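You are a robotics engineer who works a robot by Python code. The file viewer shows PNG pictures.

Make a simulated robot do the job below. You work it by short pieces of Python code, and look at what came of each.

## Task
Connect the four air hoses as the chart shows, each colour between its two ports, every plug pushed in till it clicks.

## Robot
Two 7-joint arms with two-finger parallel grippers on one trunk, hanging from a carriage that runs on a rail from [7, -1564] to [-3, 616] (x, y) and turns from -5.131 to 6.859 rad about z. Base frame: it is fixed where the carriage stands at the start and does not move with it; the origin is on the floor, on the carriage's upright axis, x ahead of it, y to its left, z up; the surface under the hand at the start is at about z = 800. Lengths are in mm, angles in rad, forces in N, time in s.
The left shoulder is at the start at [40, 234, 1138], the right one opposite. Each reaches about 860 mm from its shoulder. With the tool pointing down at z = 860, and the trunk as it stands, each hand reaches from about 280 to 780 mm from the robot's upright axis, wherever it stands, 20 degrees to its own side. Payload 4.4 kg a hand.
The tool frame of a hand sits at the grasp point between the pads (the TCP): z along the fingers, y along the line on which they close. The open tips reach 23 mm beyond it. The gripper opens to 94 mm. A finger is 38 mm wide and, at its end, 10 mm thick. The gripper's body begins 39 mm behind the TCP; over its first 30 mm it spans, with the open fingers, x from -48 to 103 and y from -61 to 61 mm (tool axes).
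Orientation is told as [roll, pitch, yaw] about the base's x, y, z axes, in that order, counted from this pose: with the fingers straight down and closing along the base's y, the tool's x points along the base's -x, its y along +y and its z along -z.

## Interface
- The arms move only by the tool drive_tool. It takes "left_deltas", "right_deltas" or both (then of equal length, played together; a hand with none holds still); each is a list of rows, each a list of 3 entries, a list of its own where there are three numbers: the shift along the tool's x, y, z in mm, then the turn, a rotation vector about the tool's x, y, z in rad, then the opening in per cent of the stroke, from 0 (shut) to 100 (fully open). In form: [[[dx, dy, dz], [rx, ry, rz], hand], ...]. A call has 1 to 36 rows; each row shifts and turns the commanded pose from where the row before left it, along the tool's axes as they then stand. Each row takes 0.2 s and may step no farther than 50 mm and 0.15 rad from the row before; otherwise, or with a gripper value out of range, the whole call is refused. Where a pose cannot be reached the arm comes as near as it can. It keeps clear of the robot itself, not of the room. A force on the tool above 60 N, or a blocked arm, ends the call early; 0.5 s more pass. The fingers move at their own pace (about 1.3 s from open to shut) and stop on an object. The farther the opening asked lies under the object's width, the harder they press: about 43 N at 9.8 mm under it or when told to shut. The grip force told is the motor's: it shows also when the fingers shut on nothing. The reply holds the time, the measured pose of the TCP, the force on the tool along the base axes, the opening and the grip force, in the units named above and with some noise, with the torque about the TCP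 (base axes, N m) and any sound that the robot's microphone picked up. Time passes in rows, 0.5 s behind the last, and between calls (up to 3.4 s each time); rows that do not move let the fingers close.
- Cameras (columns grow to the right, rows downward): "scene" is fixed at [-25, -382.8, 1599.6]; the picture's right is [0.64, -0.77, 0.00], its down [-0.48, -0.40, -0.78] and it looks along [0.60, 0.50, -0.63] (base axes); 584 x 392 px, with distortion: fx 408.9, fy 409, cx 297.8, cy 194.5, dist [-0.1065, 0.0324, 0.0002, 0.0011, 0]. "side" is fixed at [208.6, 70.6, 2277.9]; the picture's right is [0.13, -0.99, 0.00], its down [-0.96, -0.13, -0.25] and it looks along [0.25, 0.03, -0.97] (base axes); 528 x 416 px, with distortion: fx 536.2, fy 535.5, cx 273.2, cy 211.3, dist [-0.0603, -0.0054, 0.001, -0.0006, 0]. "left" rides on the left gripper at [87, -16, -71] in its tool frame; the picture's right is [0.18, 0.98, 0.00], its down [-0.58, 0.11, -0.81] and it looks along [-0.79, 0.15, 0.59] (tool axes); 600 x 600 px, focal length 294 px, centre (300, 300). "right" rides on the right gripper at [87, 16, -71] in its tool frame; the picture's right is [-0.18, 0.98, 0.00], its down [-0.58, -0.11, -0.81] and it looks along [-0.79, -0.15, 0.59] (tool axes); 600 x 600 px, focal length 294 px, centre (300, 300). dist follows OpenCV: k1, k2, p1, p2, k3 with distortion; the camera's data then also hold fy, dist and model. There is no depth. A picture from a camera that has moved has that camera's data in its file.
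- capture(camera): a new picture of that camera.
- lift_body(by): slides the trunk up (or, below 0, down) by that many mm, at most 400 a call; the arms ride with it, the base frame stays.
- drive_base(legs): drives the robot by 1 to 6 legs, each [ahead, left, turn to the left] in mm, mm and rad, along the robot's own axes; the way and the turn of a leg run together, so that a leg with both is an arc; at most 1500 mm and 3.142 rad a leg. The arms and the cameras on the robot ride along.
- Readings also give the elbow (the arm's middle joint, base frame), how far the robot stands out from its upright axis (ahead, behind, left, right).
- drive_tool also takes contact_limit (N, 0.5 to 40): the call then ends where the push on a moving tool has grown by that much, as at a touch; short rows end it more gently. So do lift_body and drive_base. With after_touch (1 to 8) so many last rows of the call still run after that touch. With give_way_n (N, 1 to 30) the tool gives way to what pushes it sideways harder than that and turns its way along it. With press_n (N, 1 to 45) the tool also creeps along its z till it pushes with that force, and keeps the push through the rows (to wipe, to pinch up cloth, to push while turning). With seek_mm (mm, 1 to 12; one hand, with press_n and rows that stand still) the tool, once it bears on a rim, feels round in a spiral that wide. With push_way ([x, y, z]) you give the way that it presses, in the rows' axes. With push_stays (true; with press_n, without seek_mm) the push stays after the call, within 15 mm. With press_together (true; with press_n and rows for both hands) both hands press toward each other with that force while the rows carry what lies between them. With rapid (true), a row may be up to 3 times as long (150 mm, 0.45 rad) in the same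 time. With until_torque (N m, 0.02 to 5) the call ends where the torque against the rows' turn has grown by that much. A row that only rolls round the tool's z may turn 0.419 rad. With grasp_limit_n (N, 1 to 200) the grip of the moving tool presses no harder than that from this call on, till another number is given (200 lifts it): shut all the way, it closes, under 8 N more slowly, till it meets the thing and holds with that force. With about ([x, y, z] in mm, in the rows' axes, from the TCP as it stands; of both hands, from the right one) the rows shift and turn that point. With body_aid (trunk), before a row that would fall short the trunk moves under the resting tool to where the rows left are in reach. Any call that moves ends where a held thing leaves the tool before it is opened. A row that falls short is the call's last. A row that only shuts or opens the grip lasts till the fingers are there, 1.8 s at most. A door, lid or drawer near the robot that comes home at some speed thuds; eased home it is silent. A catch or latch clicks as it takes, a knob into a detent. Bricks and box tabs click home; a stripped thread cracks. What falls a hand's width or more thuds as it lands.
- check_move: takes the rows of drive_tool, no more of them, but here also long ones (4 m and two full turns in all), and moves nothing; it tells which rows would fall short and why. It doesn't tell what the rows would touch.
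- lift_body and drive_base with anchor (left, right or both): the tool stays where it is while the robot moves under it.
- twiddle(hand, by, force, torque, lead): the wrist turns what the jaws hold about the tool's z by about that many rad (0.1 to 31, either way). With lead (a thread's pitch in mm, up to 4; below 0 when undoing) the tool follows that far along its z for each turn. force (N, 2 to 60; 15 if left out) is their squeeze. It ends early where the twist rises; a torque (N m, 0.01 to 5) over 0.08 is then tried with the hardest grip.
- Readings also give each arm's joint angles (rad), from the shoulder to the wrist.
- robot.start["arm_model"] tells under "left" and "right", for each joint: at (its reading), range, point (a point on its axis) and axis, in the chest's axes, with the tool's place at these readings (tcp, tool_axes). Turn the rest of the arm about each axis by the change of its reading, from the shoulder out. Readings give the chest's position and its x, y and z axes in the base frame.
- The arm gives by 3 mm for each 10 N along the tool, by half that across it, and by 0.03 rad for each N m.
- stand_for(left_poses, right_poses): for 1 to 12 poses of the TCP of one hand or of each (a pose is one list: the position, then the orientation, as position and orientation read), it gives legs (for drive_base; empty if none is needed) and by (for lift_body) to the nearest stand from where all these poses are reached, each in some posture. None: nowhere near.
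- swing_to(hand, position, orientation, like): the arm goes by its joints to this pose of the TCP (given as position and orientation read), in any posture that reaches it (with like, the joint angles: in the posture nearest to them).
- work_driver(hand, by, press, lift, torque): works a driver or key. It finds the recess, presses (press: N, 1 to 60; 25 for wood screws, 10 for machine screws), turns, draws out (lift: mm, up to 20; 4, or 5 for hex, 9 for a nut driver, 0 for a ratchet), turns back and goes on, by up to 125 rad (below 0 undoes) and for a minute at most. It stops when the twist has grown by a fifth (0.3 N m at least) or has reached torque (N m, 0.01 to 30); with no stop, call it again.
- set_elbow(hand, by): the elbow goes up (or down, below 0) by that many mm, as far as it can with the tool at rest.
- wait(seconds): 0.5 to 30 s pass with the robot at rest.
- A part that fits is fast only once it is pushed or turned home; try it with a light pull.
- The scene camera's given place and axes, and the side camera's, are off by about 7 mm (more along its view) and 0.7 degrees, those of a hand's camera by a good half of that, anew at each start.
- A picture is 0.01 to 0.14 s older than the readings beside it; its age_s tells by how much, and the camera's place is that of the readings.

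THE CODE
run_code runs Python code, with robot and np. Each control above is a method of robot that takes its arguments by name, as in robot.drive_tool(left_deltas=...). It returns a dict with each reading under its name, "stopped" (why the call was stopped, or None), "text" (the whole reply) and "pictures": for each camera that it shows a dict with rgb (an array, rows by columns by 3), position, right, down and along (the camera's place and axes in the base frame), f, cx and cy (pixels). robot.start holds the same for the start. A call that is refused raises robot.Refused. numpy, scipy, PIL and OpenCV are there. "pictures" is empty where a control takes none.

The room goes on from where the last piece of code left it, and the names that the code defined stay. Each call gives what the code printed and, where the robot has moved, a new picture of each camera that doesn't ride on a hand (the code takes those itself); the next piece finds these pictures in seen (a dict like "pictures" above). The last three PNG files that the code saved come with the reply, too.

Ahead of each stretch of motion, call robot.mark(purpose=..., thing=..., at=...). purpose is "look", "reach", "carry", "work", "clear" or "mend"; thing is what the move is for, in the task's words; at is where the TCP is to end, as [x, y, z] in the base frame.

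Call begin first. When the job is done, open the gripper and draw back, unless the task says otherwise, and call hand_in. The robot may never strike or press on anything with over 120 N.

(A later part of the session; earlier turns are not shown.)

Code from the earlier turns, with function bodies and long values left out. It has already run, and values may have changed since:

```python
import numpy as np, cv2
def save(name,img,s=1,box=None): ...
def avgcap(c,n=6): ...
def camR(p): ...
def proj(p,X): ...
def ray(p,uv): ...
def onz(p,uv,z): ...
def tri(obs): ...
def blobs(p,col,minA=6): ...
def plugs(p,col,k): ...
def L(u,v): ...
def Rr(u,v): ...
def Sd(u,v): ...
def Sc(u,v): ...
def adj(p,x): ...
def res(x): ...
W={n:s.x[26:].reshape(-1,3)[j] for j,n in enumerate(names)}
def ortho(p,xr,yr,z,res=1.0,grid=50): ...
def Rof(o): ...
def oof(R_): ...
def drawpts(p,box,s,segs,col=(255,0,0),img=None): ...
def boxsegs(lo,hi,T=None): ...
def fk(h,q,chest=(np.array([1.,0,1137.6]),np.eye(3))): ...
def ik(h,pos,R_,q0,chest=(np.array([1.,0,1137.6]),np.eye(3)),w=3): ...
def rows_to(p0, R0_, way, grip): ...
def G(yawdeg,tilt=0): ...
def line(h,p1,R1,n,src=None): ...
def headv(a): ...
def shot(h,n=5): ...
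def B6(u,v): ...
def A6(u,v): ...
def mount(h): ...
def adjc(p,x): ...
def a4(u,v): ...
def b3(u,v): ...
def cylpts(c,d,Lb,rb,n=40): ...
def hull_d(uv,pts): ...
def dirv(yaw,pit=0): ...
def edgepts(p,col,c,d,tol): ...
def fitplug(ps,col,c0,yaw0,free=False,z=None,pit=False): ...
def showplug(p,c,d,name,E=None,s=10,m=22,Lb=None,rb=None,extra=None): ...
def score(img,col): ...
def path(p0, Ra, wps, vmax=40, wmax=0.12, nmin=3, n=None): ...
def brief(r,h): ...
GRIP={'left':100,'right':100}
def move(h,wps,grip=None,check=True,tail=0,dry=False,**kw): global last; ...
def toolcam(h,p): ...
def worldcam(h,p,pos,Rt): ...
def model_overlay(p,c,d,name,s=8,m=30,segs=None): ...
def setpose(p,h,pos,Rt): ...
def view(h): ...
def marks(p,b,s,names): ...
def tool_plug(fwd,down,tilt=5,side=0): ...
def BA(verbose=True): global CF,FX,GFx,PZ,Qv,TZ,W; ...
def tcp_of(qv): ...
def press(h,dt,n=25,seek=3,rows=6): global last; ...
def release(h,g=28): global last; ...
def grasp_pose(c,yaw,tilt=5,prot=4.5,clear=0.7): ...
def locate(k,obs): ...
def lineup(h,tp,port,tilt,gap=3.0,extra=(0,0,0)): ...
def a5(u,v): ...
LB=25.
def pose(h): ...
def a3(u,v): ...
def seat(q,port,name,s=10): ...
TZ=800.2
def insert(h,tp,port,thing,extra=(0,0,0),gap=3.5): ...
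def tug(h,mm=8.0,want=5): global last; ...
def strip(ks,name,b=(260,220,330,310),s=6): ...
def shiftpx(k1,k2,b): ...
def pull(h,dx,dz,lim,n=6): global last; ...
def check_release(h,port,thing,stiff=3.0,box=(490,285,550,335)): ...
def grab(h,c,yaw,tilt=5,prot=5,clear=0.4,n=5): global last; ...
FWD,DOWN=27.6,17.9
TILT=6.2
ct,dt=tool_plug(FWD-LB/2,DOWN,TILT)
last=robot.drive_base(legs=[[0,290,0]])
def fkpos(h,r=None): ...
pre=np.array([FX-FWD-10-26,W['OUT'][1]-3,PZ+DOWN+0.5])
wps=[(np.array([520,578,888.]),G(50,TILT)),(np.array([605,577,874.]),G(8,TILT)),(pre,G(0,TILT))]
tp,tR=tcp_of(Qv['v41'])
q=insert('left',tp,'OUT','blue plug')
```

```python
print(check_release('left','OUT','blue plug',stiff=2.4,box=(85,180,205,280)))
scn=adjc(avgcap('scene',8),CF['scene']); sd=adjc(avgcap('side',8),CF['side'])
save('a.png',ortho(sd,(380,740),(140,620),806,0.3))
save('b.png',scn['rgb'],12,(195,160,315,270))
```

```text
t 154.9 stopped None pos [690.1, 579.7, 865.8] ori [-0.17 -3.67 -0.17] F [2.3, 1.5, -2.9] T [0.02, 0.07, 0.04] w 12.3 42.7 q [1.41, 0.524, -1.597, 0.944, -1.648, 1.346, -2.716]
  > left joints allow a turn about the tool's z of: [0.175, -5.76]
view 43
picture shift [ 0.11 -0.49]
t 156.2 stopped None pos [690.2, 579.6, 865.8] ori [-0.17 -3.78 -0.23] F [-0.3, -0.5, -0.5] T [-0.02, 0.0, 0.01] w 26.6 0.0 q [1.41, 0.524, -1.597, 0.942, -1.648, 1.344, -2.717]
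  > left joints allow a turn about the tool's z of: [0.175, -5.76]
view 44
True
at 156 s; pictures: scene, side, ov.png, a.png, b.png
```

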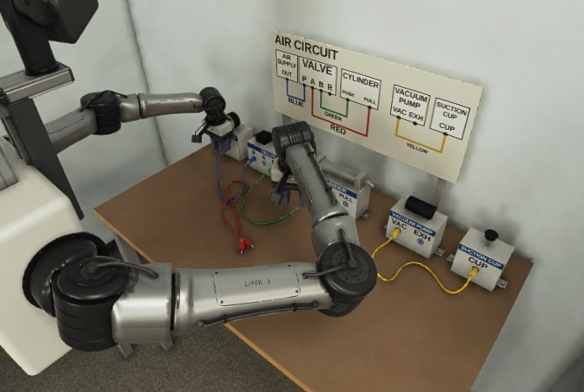

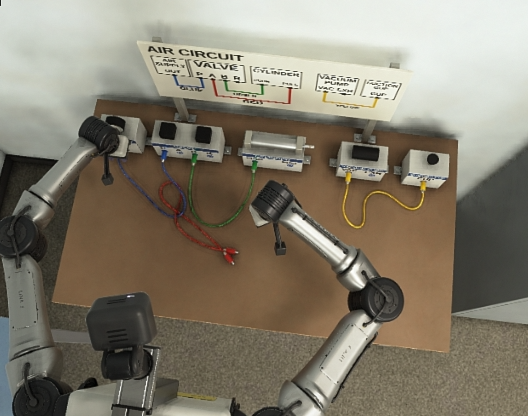

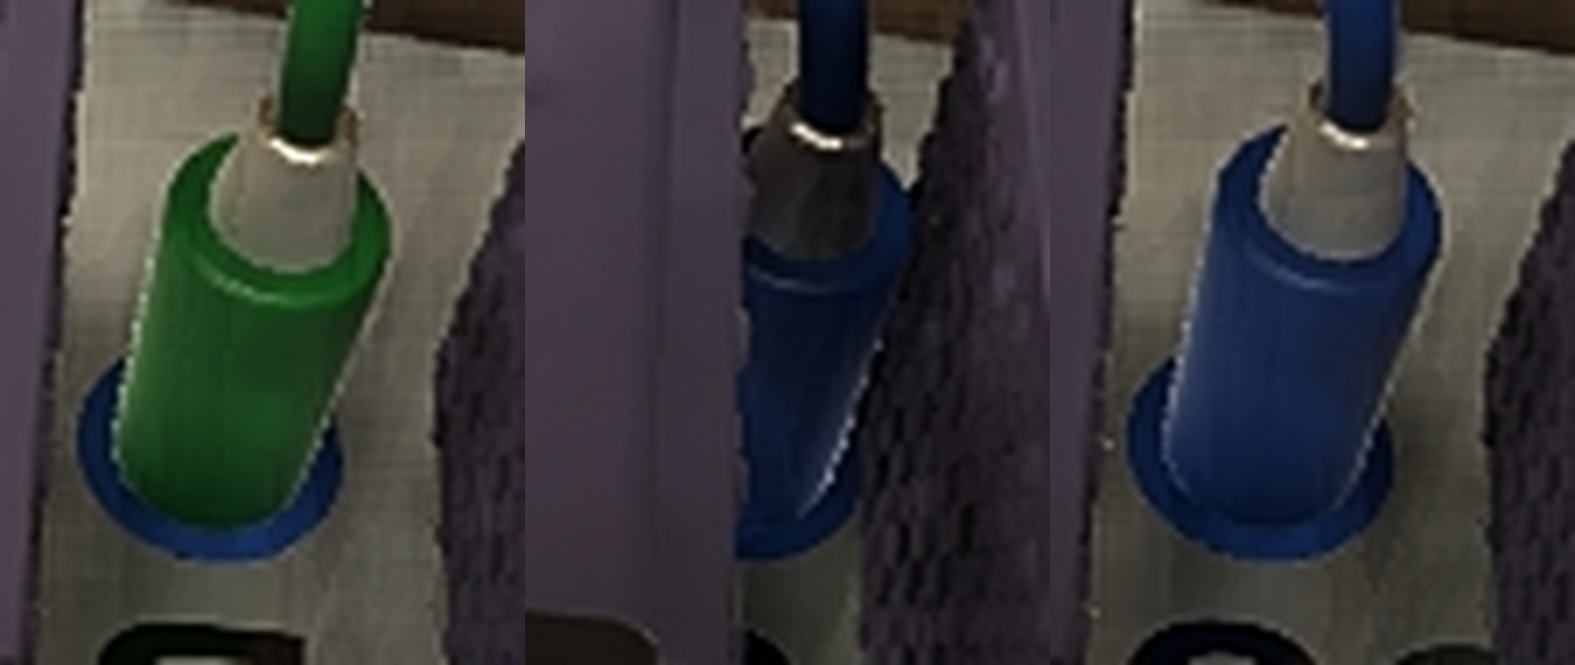

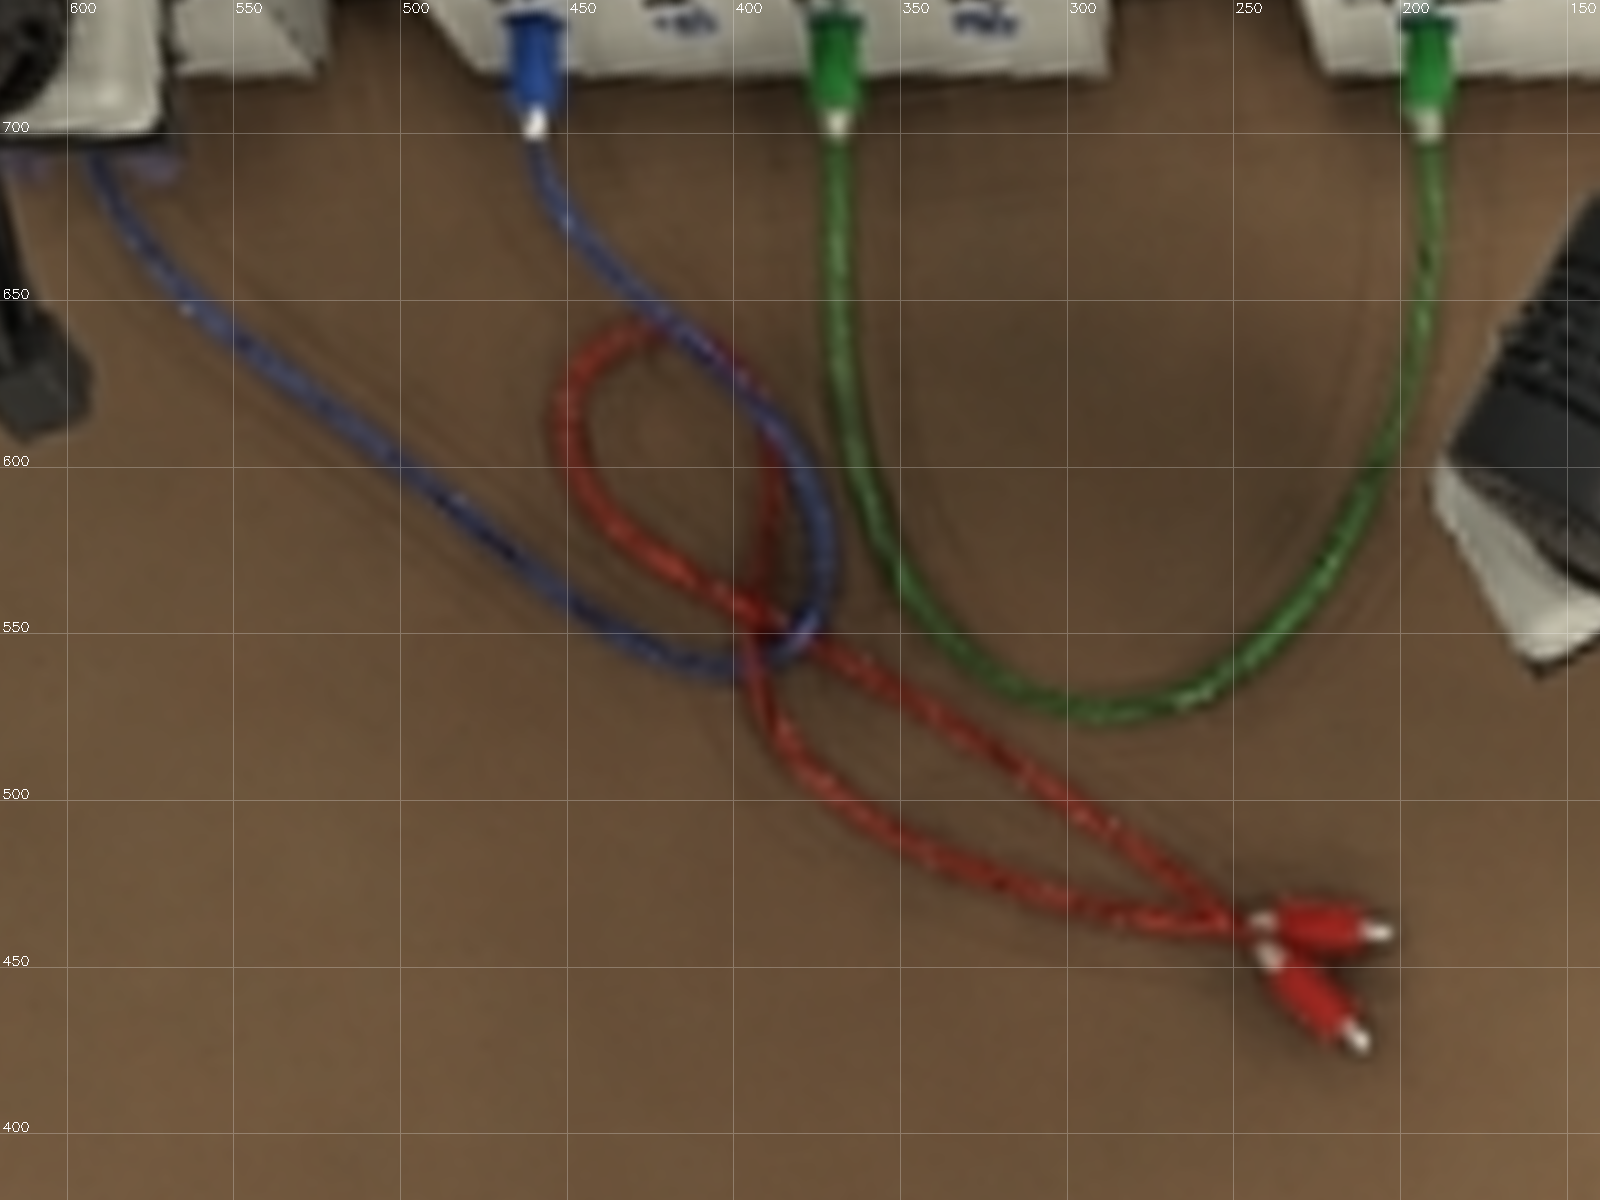

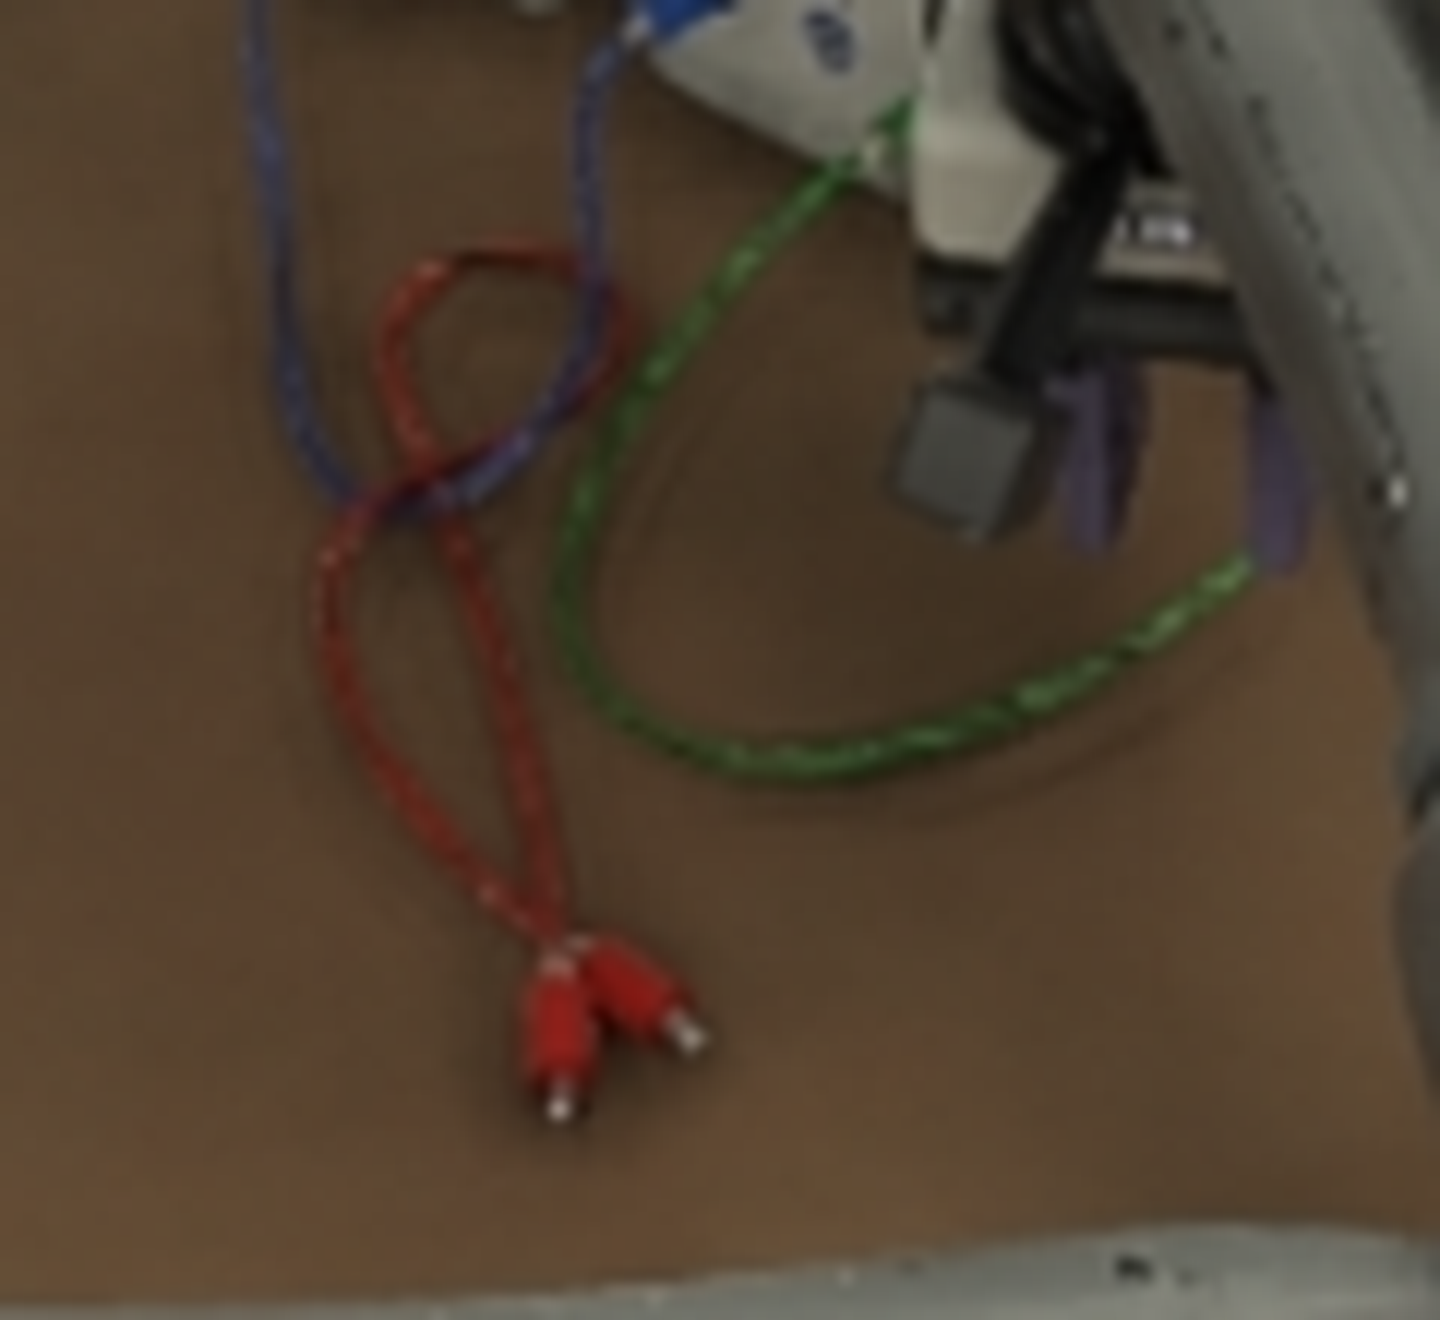

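```python
c1,y1_,x,E=fitplug([sd,scn],'red',np.array([439,226,807.]),-137,z=TZ+8.5)
cR2,y2_,x,E=fitplug([sd,scn],'red',np.array([461,223,807.]),-93,z=TZ+7)
ch=(np.array(last['chest position']),np.array(last['chest axes']).T)
ql=np.array(last['left_joint angles']); qr=np.array(last['right_joint angles'])
s0=np.array([615,560,955.]); qs,e,el=ik('left',s0,G(0,5),ql,ch); print(qs,e,el)
pr,Rr_,ptr=fk('right',qr,ch)
rpts=np.array([pr+Rr_@np.array(v,float) for v in [(0,0,23),(0,50,-50),(0,-50,-50),(87,16,-71),(0,0,-162)]]+[ptr[5]*a+ptr[3]*(1-a) for a in (0.3,0.6)])
for hov,yw in ((np.array([428,216,885.]),-137),(np.array([445,300,915.]),-115)):
    qg,e,el=ik('left',hov,G(yw,4),np.array([1.4,0.3,-1.6,1.8,1.4,-1.5,-0.9]),ch); print(hov,qg,e,el)
    for t in np.linspace(0,1,11):
        p,Rq,pts=fk('left',qs+(qg-qs)*t,ch)
        lp=np.array([p+Rq@np.array(v,float) for v in [(0,0,23),(0,50,-50),(0,-50,-50),(87,-16,-71),(0,0,-162)]])
        print(round(t,1),p,Rq[:,2],lp[3],round(np.linalg.norm(lp[:,None]-rpts[None],axis=2).min()))
print(ik('right',np.array([461,237,825.]),G(-93,5),qr+[0,0,0,0,0,0,2.3],ch))
```

```text
red c [451.61 224.64 808.76] yaw -186.6 L,r [27.12  9.05] pit 0.0 rms 0.8472535479261343
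red c [456.25 226.45 807.26] yaw -57.9 L,r [25.04  7.91] pit -0.0 rms 0.7520637339855595
[ 1.54  0.74 -1.58  1.46 -1.65  1.48 -2.42] 0.0388590872220443 [ 335.84  751.47 1126.23]
[428. 216. 885.] [ 1.37  0.15 -1.6   1.72  1.42 -1.5  -0.82] 0.00669732750438531 [ 405.47  548.82 1060.93]
0.0 [615.03 560.   955.  ] [ 0.09 -0.   -1.  ] [ 522.18  544.01 1018.15] 362
0.1 [606.95 453.2  959.55] [ 0.07 -0.42 -0.91] [ 518.04  456.41 1029.91] 285
0.2 [596.36 362.44 987.77] [ 0.05 -0.74 -0.67] [ 517.29  381.39 1066.86] 210
0.3 [ 593.61  295.53 1025.43] [ 0.09 -0.92 -0.39] [ 530.58  329.45 1113.43] 141
0.4 [ 602.35  252.08 1054.78] [ 0.23 -0.96 -0.15] [ 560.79  301.3  1148.14] 121
0.5 [ 617.16  226.08 1061.36] [ 0.42 -0.91 -0.06] [ 599.42  289.97 1153.38] 103
0.6 [ 625.62  210.28 1039.69] [ 0.59 -0.8  -0.15] [ 629.6   286.33 1123.75] 87
0.7 [613.98 200.22 995.48] [ 0.64 -0.66 -0.39] [ 634.36  284.36 1068.77] 70
0.8 [574.   195.85 943.47] [ 0.54 -0.5  -0.68] [ 605.84  283.15 1008.51] 52
0.9 [507.74 200.2  901.8 ] [ 0.28 -0.3  -0.91] [550.   284.82 964.4 ] 61
1.0 [428.   216.01 885.  ] [-0.05 -0.05 -1.  ] [484.18 290.27 949.76] 98
[445. 300. 915.] [ 1.41  0.38 -1.55  1.87  1.45 -1.52 -0.52] 0.018071545829663218 [ 392.82  632.13 1077.66]
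0.0 [615.03 560.   955.  ] [ 0.09 -0.   -1.  ] [ 522.18  544.01 1018.15] 362
0.1 [605.26 460.99 963.95] [ 0.07 -0.42 -0.9 ] [ 516.75  461.69 1034.89] 292
0.2 [594.45 378.81 997.22] [ 0.07 -0.75 -0.66] [ 517.14  394.57 1078.71] 221
0.3 [ 592.47  321.63 1040.  ] [ 0.13 -0.92 -0.37] [ 533.66  354.34 1131.3 ] 162
0.4 [ 602.63  289.01 1074.01] [ 0.27 -0.95 -0.13] [ 567.73  341.09 1168.54] 150
0.5 [ 619.4   274.36 1084.49] [ 0.47 -0.88 -0.03] [ 608.58  345.71 1172.  ] 153
0.6 [ 630.37  269.43 1065.83] [ 0.64 -0.76 -0.12] [ 637.29  356.6  1138.08] 149
0.7 [ 621.75  268.69 1023.72] [ 0.69 -0.62 -0.36] [ 636.51  366.13 1079.87] 140
0.8 [585.07 271.39 973.  ] [ 0.58 -0.47 -0.66] [ 600.22  373.13 1020.81] 124
0.9 [522.   280.63 931.87] [ 0.32 -0.29 -0.9 ] [537.68 380.39 983.52] 117
1.0 [445.01 300.   915.  ] [-0.03 -0.06 -1.  ] [469.29 389.91 979.75] 136
(array([ 1.08,  0.39, -1.39,  1.78,  1.11, -1.74,  2.96]), np.float64(0.014915766540609048), array([359.11, -59.09, 973.43]))
at 156 s; pictures: none, as the robot has not moved
```

```python
def move2(wl,wr,gl=None,gr=None,vmax=42,wmax=0.125,dry=False):
    global last
    pl,pr=pose('left'),pose('right')
    n=max(len(path(*pl,wl,vmax=vmax,wmax=wmax)),len(path(*pr,wr,vmax=vmax,wmax=wmax)))
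    a=path(*pl,wl,vmax=vmax,wmax=wmax,n=n); b=path(*pr,wr,vmax=vmax,wmax=wmax,n=n); n=max(len(a),len(b))
    a+=[a[-1]]*(n-len(a)); b+=[b[-1]]*(n-len(b))
    GRIP['left']=GRIP['left'] if gl is None else gl; GRIP['right']=GRIP['right'] if gr is None else gr
    L_=rows_to(*pl,a,GRIP['left']); R_=rows_to(*pr,b,GRIP['right'])
    t=robot.check_move(left_deltas=L_,right_deltas=R_)['text']; print(n,t)
    if dry: return
    if 'every row' not in t: raise RuntimeError('reach')
    last=robot.drive_tool(left_deltas=L_,right_deltas=R_); brief(last,'left'); brief(last,'right')
p0,Ra=pose('left'); s0=np.array([590,540,955.])
robot.mark(purpose='clear',thing='blue plug in OUT',at=s0.tolist())
move2([(p0+[-14,0,38],G(0,4)),(s0,G(0,5))],[(np.array([510,-30,950.]),G(-25,5))],gl=24)
sd=adjc(avgcap('side',8),CF['side'])
save('a.png',ortho(sd,(400,500),(180,300),808,0.1,10))
```

```text
11 every row is in reach
t 158.8 stopped None pos [587.4, 538.6, 954.7] ori [ 0.17 -4.81  0.06] F [0.3, 0.3, -0.3] T [-0.03, 0.0, -0.02] w 22.6 0.1 q [1.536, 0.759, -1.574, 1.59, -1.662, 1.487, -2.307]
  > left joints allow a turn about the tool's z of: [0.698, -5.236]
  > right joints allow a turn about the tool's z of: [1.745, -4.189]
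t 158.8 stopped None pos [510.6, -31.1, 949.1] ori [  0.11  -5.1  -24.81] F [-0.3, 0.2, 0.5] T [-0.02, -0.01, -0.01] w 26.2 0.0 q [1.11, 0.963, -1.031, 1.88, 1.281, -1.763, 1.243]
  > left joints allow a turn about the tool's z of: [0.698, -5.236]
  > right joints allow a turn about the tool's z of: [1.745, -4.189]
at 159 s; pictures: scene, side, a.png
```

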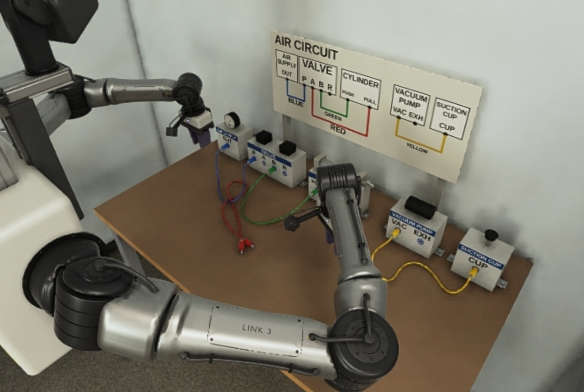

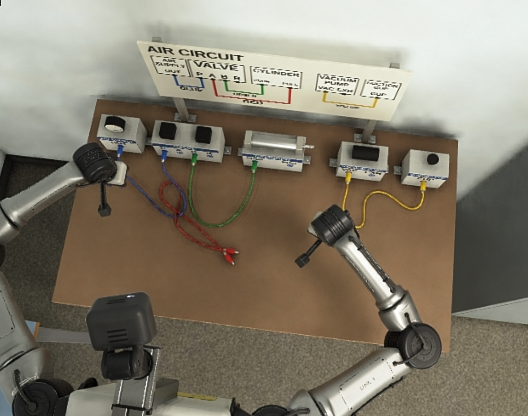

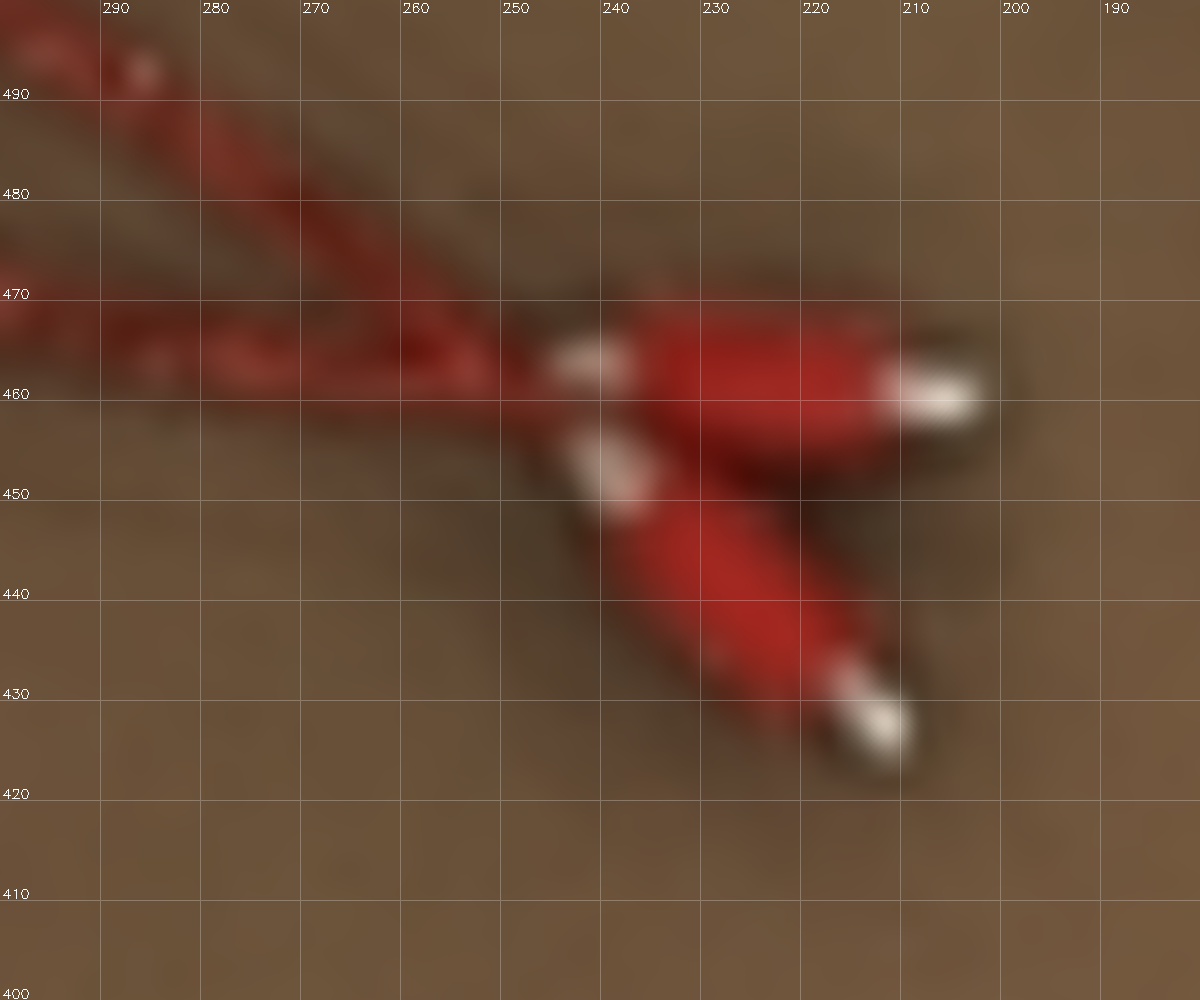

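```python
ch=(np.array(last['chest position']),np.array(last['chest axes']).T)
c1=np.array([441,226,808.]); hov=c1+headv(-133)*17; hov[2]=872
gR=G(-133,4)
qg,e,el=ik('left',hov,gR,np.array([1.4,0.3,-1.6,1.8,1.4,-1.5,-0.9]),ch); print(qg,e)
robot.mark(purpose='reach',thing='red hose, upper plug by its front end',at=[float(hov[0]),float(hov[1]),826.])
last=robot.swing_to(hand='left',position=hov.tolist(),orientation=oof(gR).tolist(),like=qg.tolist()); brief(last,'left'); print(hov,fkpos('left'))
q=view('left'); save('a.png',q['rgb'],2)
save('b.png',ortho(q,(400,500),(180,300),808,0.1,10))
```

```text
[ 1.35  0.15 -1.61  1.7   1.39 -1.48 -0.76] 0.00802697493483777
t 163.4 stopped None pos [429.9, 212.9, 871.5] ori [   0.11   -3.95 -132.81] F [0.3, -0.5, 0.8] T [0.01, -0.03, 0.02] w 22.6 0.1 q [1.335, 0.147, -1.592, 1.703, 1.381, -1.499, -0.763]
[429.41 213.57 872.  ] [428.45 213.48 871.82]
view 45
at 163 s; pictures: scene, side, a.png, b.png
```

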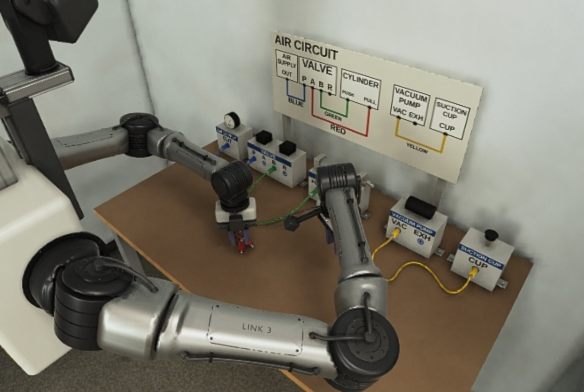

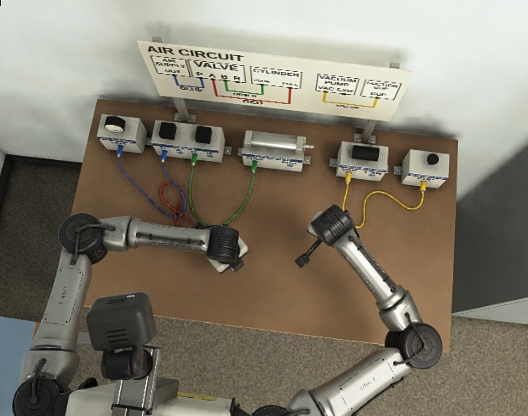

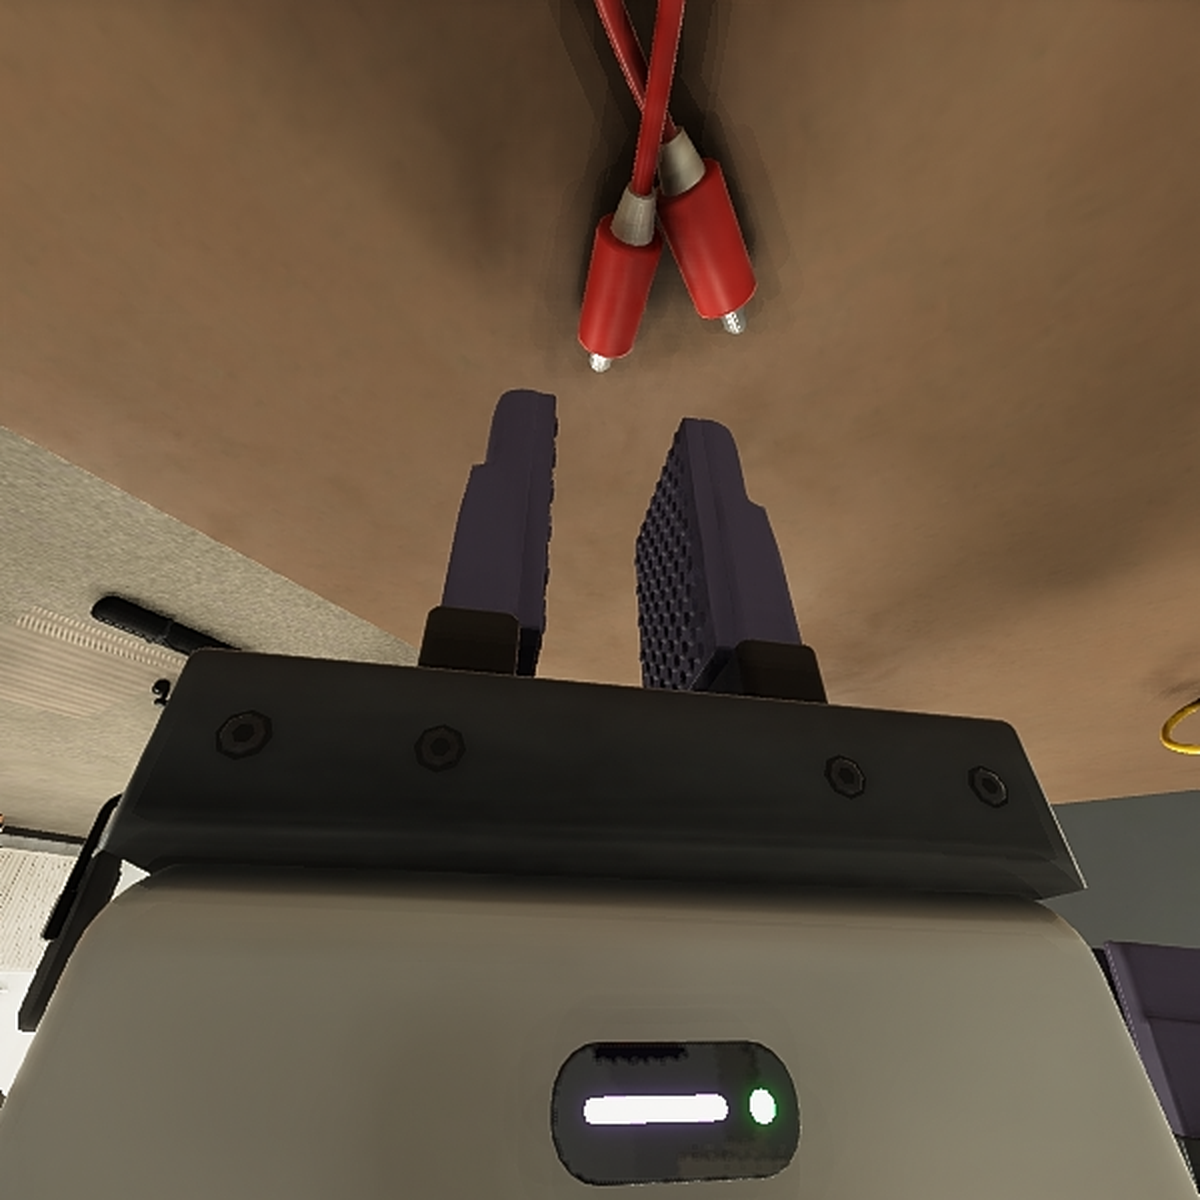

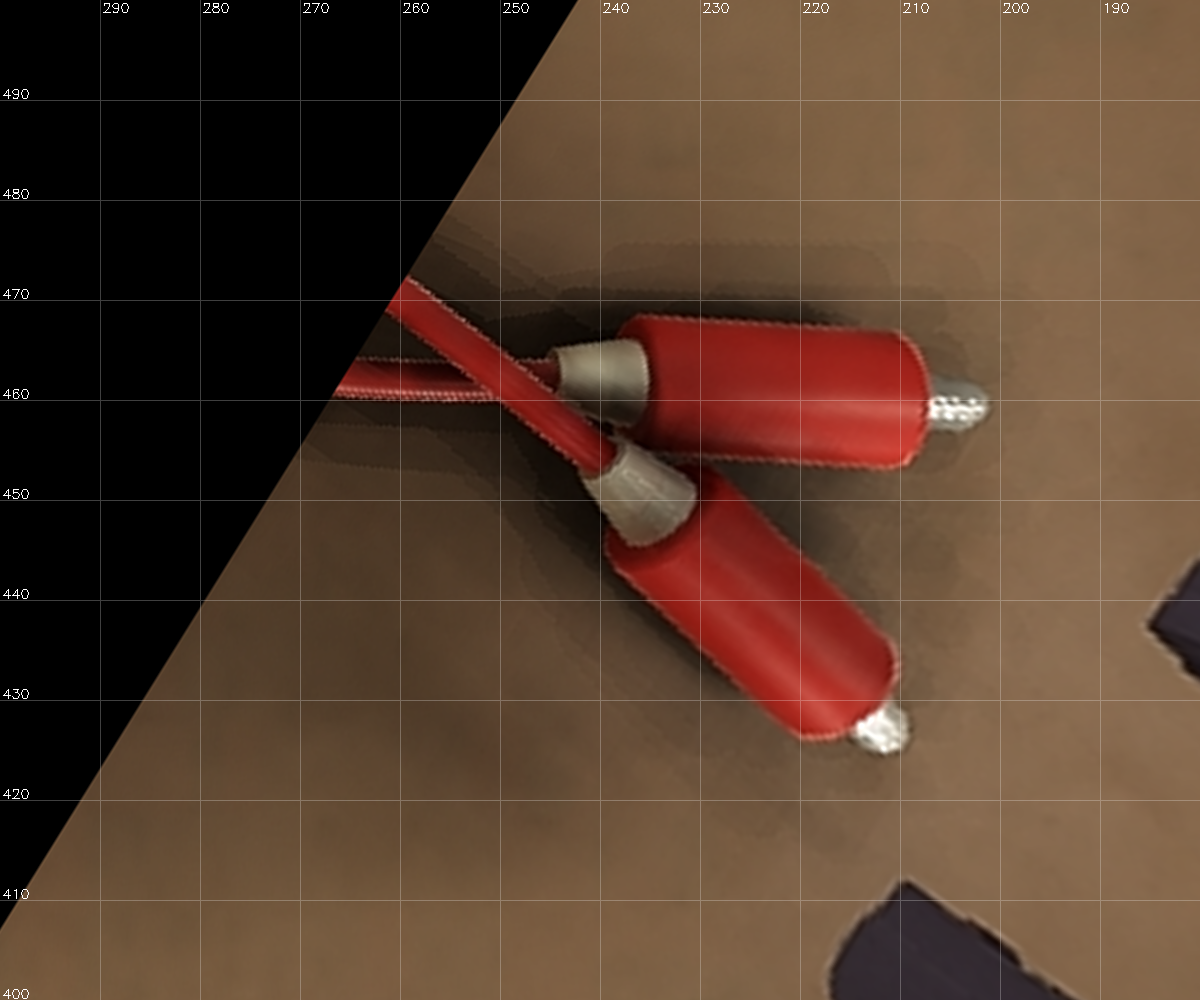

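```python
c1=np.array([440.5,225.5,807.5]); y1_=-134; d=headv(y1_); l=headv(y1_+90); t=np.radians(4)
gp=c1+d*(3.0+19*np.cos(t)-23*np.sin(t))-l*0.6; gp[2]=TZ+0.8+19*np.sin(t)+23*np.cos(t)
p0,Ra=pose('left'); way=path(p0,Ra,[(gp,G(y1_,4))],n=7)
rows=rows_to(p0,Ra,way,20)
last=robot.drive_tool(left_deltas=rows,contact_limit=5); GRIP['left']=20; brief(last,'left'); print(gp,fkpos('left'))
if not last['stopped']:
    last=robot.drive_tool(left_deltas=[[[0,0,0],[0,0,0],0]]); GRIP['left']=0; brief(last,'left')
q=view('left'); save('a.png',q['rgb'],3,(150,0,500,360))
```

```text
t 165.9 stopped None pos [426.3, 212.4, 826.4] ori [  -0.11   -3.84 -133.96] F [0.3, 0.0, -0.2] T [0.01, 0.03, 0.05] w 18.3 0.0 q [1.269, 0.136, -1.641, 1.662, 1.311, -1.443, -0.798]
  > left joints allow a turn about the tool's z of: [2.094, -4.014]
[425.93 211.28 825.33] [424.98 211.16 826.13]
t 166.7 stopped None pos [426.3, 212.4, 826.4] ori [  -0.06   -3.84 -134.47] F [0.5, 0.3, 0.3] T [-0.01, 0.01, 0.03] w 12.2 43.4 q [1.269, 0.136, -1.642, 1.662, 1.312, -1.443, -0.806]
  > left joints allow a turn about the tool's z of: [2.094, -4.014]
view 46
at 167 s; pictures: scene, side, a.png
```

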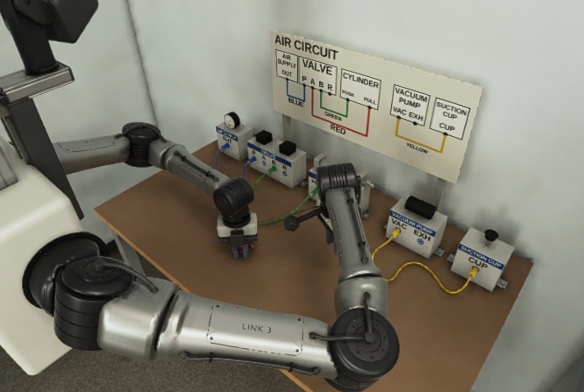

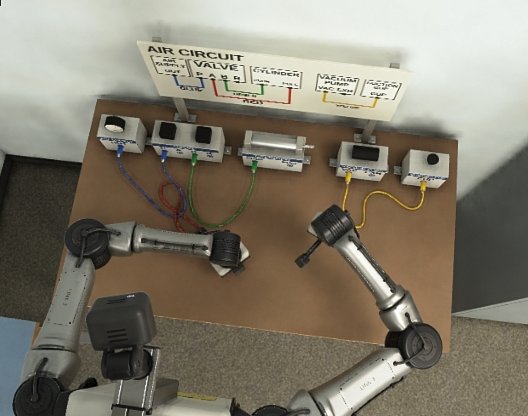

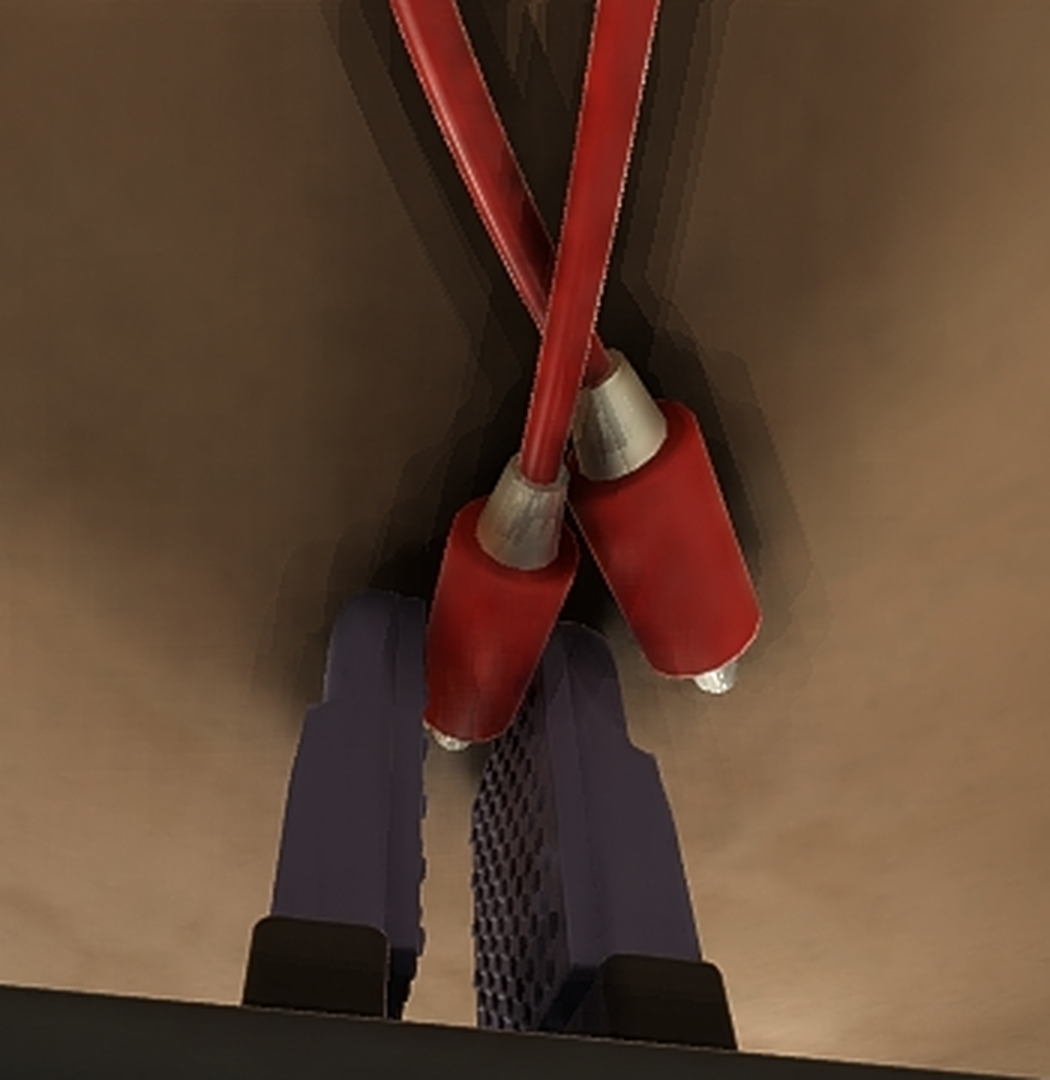

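```python
p0,Ra=pose('left'); back=(p0-c1)@headv(-134); print(back)
cN=np.array([501,196,807.2]); yN=-92
pN=cN+headv(yN)*back; pN[2]=p0[2]+0.3
robot.mark(purpose='carry',thing='red plug, laid clear of the other one for a proper grip',at=pN.tolist())
move('left',[(p0+headv(-134)*4+[0,0,20],G(-131,4)),(0.5*(p0+pN)+[0,-7,27],G(-112,4)),(pN+[-2,0,16],G(yN-1,4)),(pN,G(yN,4))],vmax=16,wmax=0.10)
release('left',26)
q=view('left'); save('a.png',q['rgb'],2)
c2,yaw2,x,E=fitplug([q],'red',cN,yN,free=True,z=TZ+7)
model_overlay(q,c2,headv(yaw2),'ov.png',s=6);
```

```text
20.197662220890688
t 169.5 stopped None pos [501.3, 175.4, 826.4] ori [ -0.4   -4.24 -91.56] F [0.5, 0.0, -0.2] T [0.01, 0.01, 0.0] w 12.3 43.0 q [1.239, 0.009, -1.541, 1.325, 1.269, -1.447, -0.281]
  > left joints allow a turn about the tool's z of: [2.618, -3.665]
  aim [500.3  175.81 826.39] [  0.  -4. -92.]
t 170.3 stopped None pos [501.1, 175.4, 826.5] ori [ -0.34  -4.35 -91.44] F [0.2, 0.2, 0.7] T [-0.02, 0.0, -0.03] w 24.4 0.1 q [1.239, 0.009, -1.543, 1.326, 1.269, -1.447, -0.281]
  > left joints allow a turn about the tool's z of: [2.618, -3.665]
view 47
red c [502.19 196.89 807.26] yaw -94.5 L,r [25.09  6.65] pit -0.0 rms 0.5190041907157978
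at 172 s; pictures: scene, side, a.png, ov.png
```

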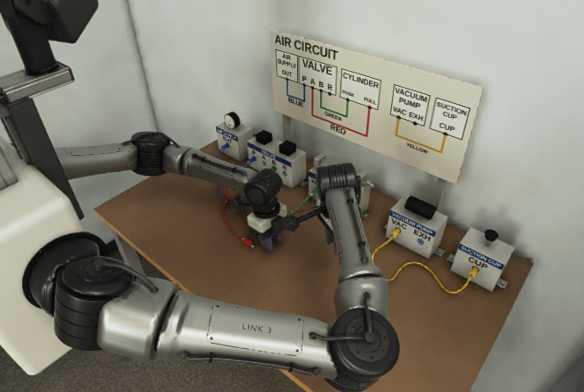

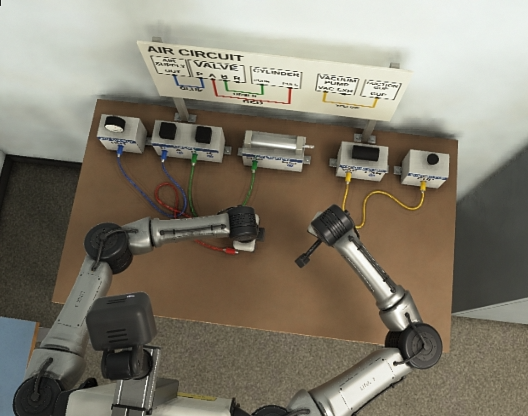

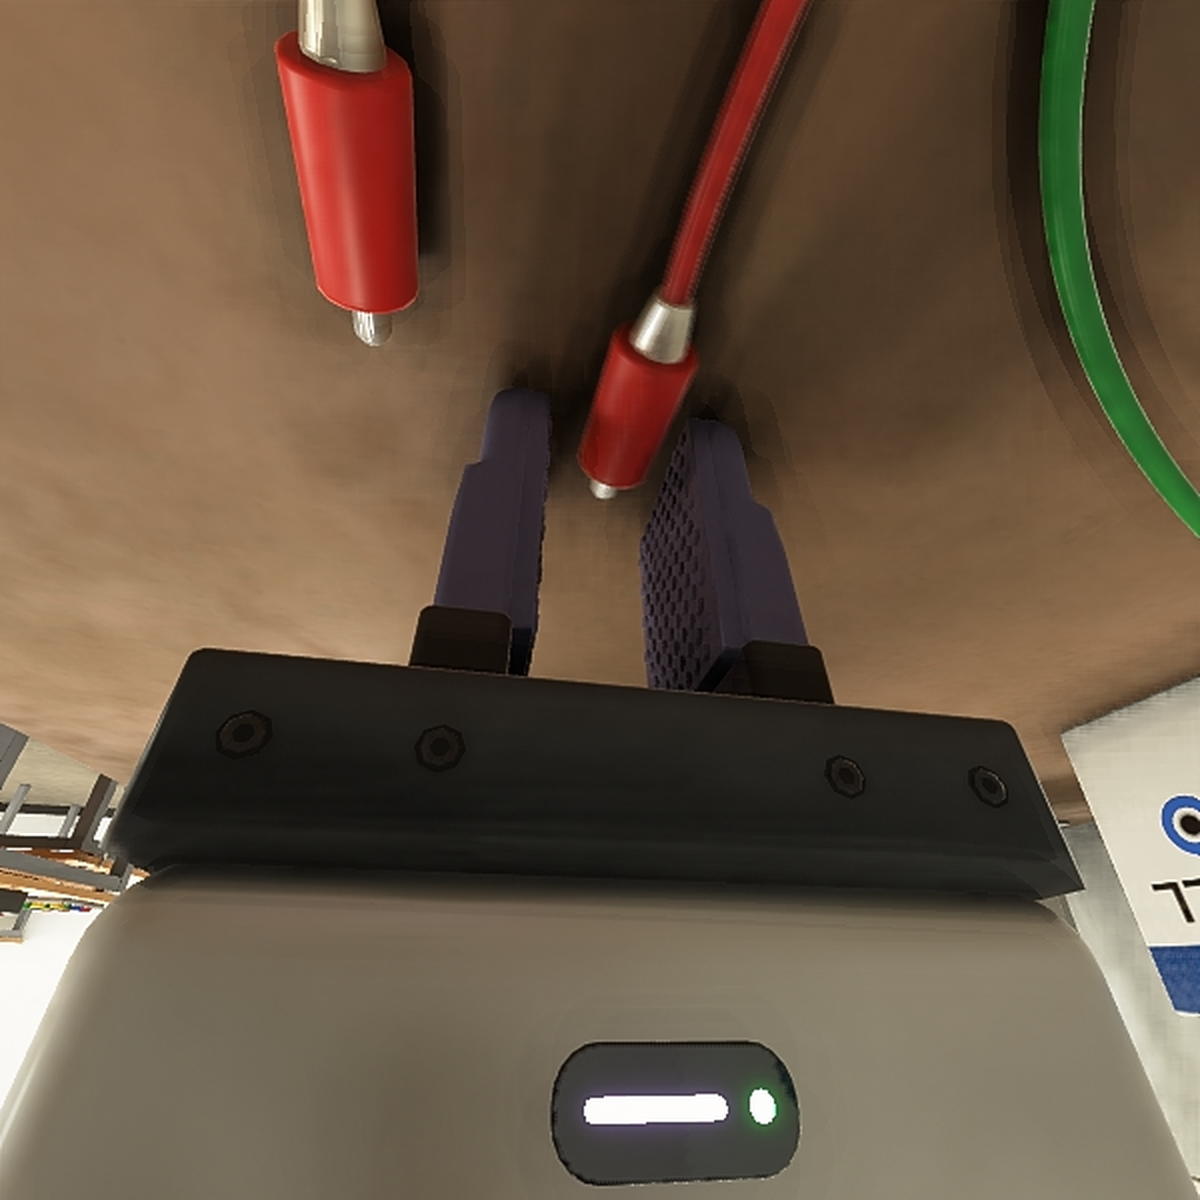

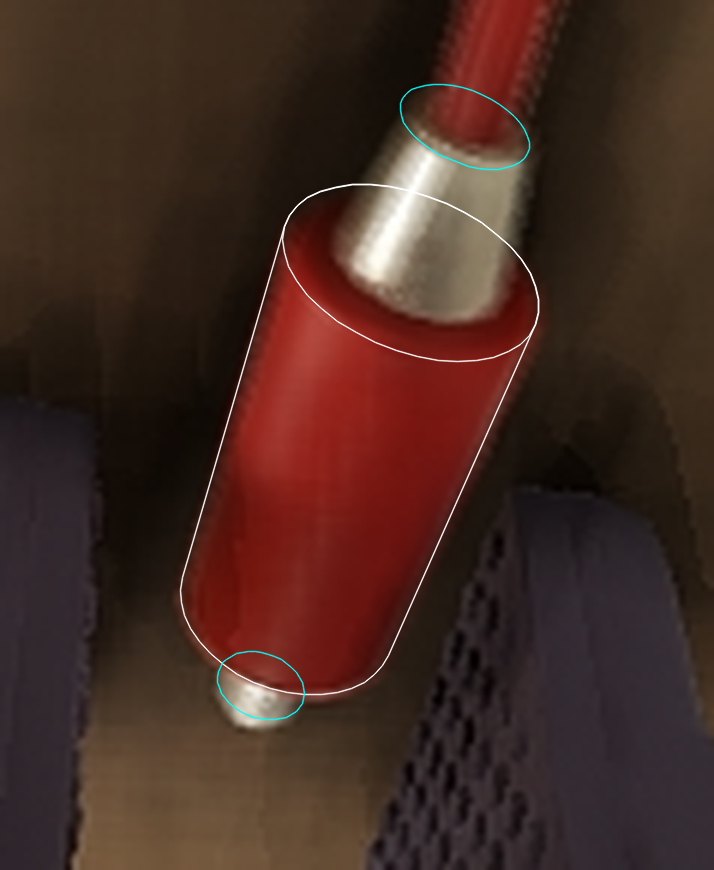

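```python
q=view('left'); c2,yaw2,x,E=fitplug([q],'red',c2,yaw2,free=True,z=TZ+7)
TILT=6.5
gp,gR=grasp_pose(c2,yaw2,TILT,6.5,0.0)
robot.mark(purpose='reach',thing='red hose, first plug',at=gp.tolist())
p0,Ra=pose('left'); way=path(p0,Ra,[(0.5*(p0+gp)+[0,0,2.0],G(yaw2,5.5)),(gp,gR)],n=6)
rows=rows_to(p0,Ra,way,GRIP['left'])+[[[0,0,0],[0,0,0],GRIP['left']],[[0,0,0],[0,0,0],0]]
last=robot.drive_tool(left_deltas=rows); GRIP['left']=0; brief(last,'left'); print(gp,fkpos('left'))
q=view('left'); held_view=q
dd=c2-pose('left')[0]; FWD,DOWN=dd@headv(yaw2)+LB/2,-dd[2]; print(FWD,DOWN)
ct,dt=tool_plug(FWD-LB/2,DOWN,TILT)
model_overlay(toolcam('left',q),ct,dt,'ov.png',s=10)
sd=adjc(avgcap('side',8),CF['side'])
save('a.png',ortho(sd,(380,740),(140,620),806,0.3))
```

```text
view 48
red c [503.04 196.65 807.26] yaw -94.9 L,r [24.55  6.72] pit -0.0 rms 0.7198243033006478
t 174.3 stopped None pos [504.3, 212.0, 826.0] ori [  0.11  -6.13 -94.94] F [-0.6, -0.2, -0.4] T [0.01, 0.0, -0.02] w 12.5 43.2 q [1.244, 0.117, -1.548, 1.426, 1.286, -1.41, -0.347]
  > left joints allow a turn about the tool's z of: [2.618, -3.84]
[504.35 212.08 825.26] [503.75 213.09 824.89]
view 49
28.41987490454052 18.184336280515595
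at 174 s; pictures: scene, side, ov.png, a.png
```

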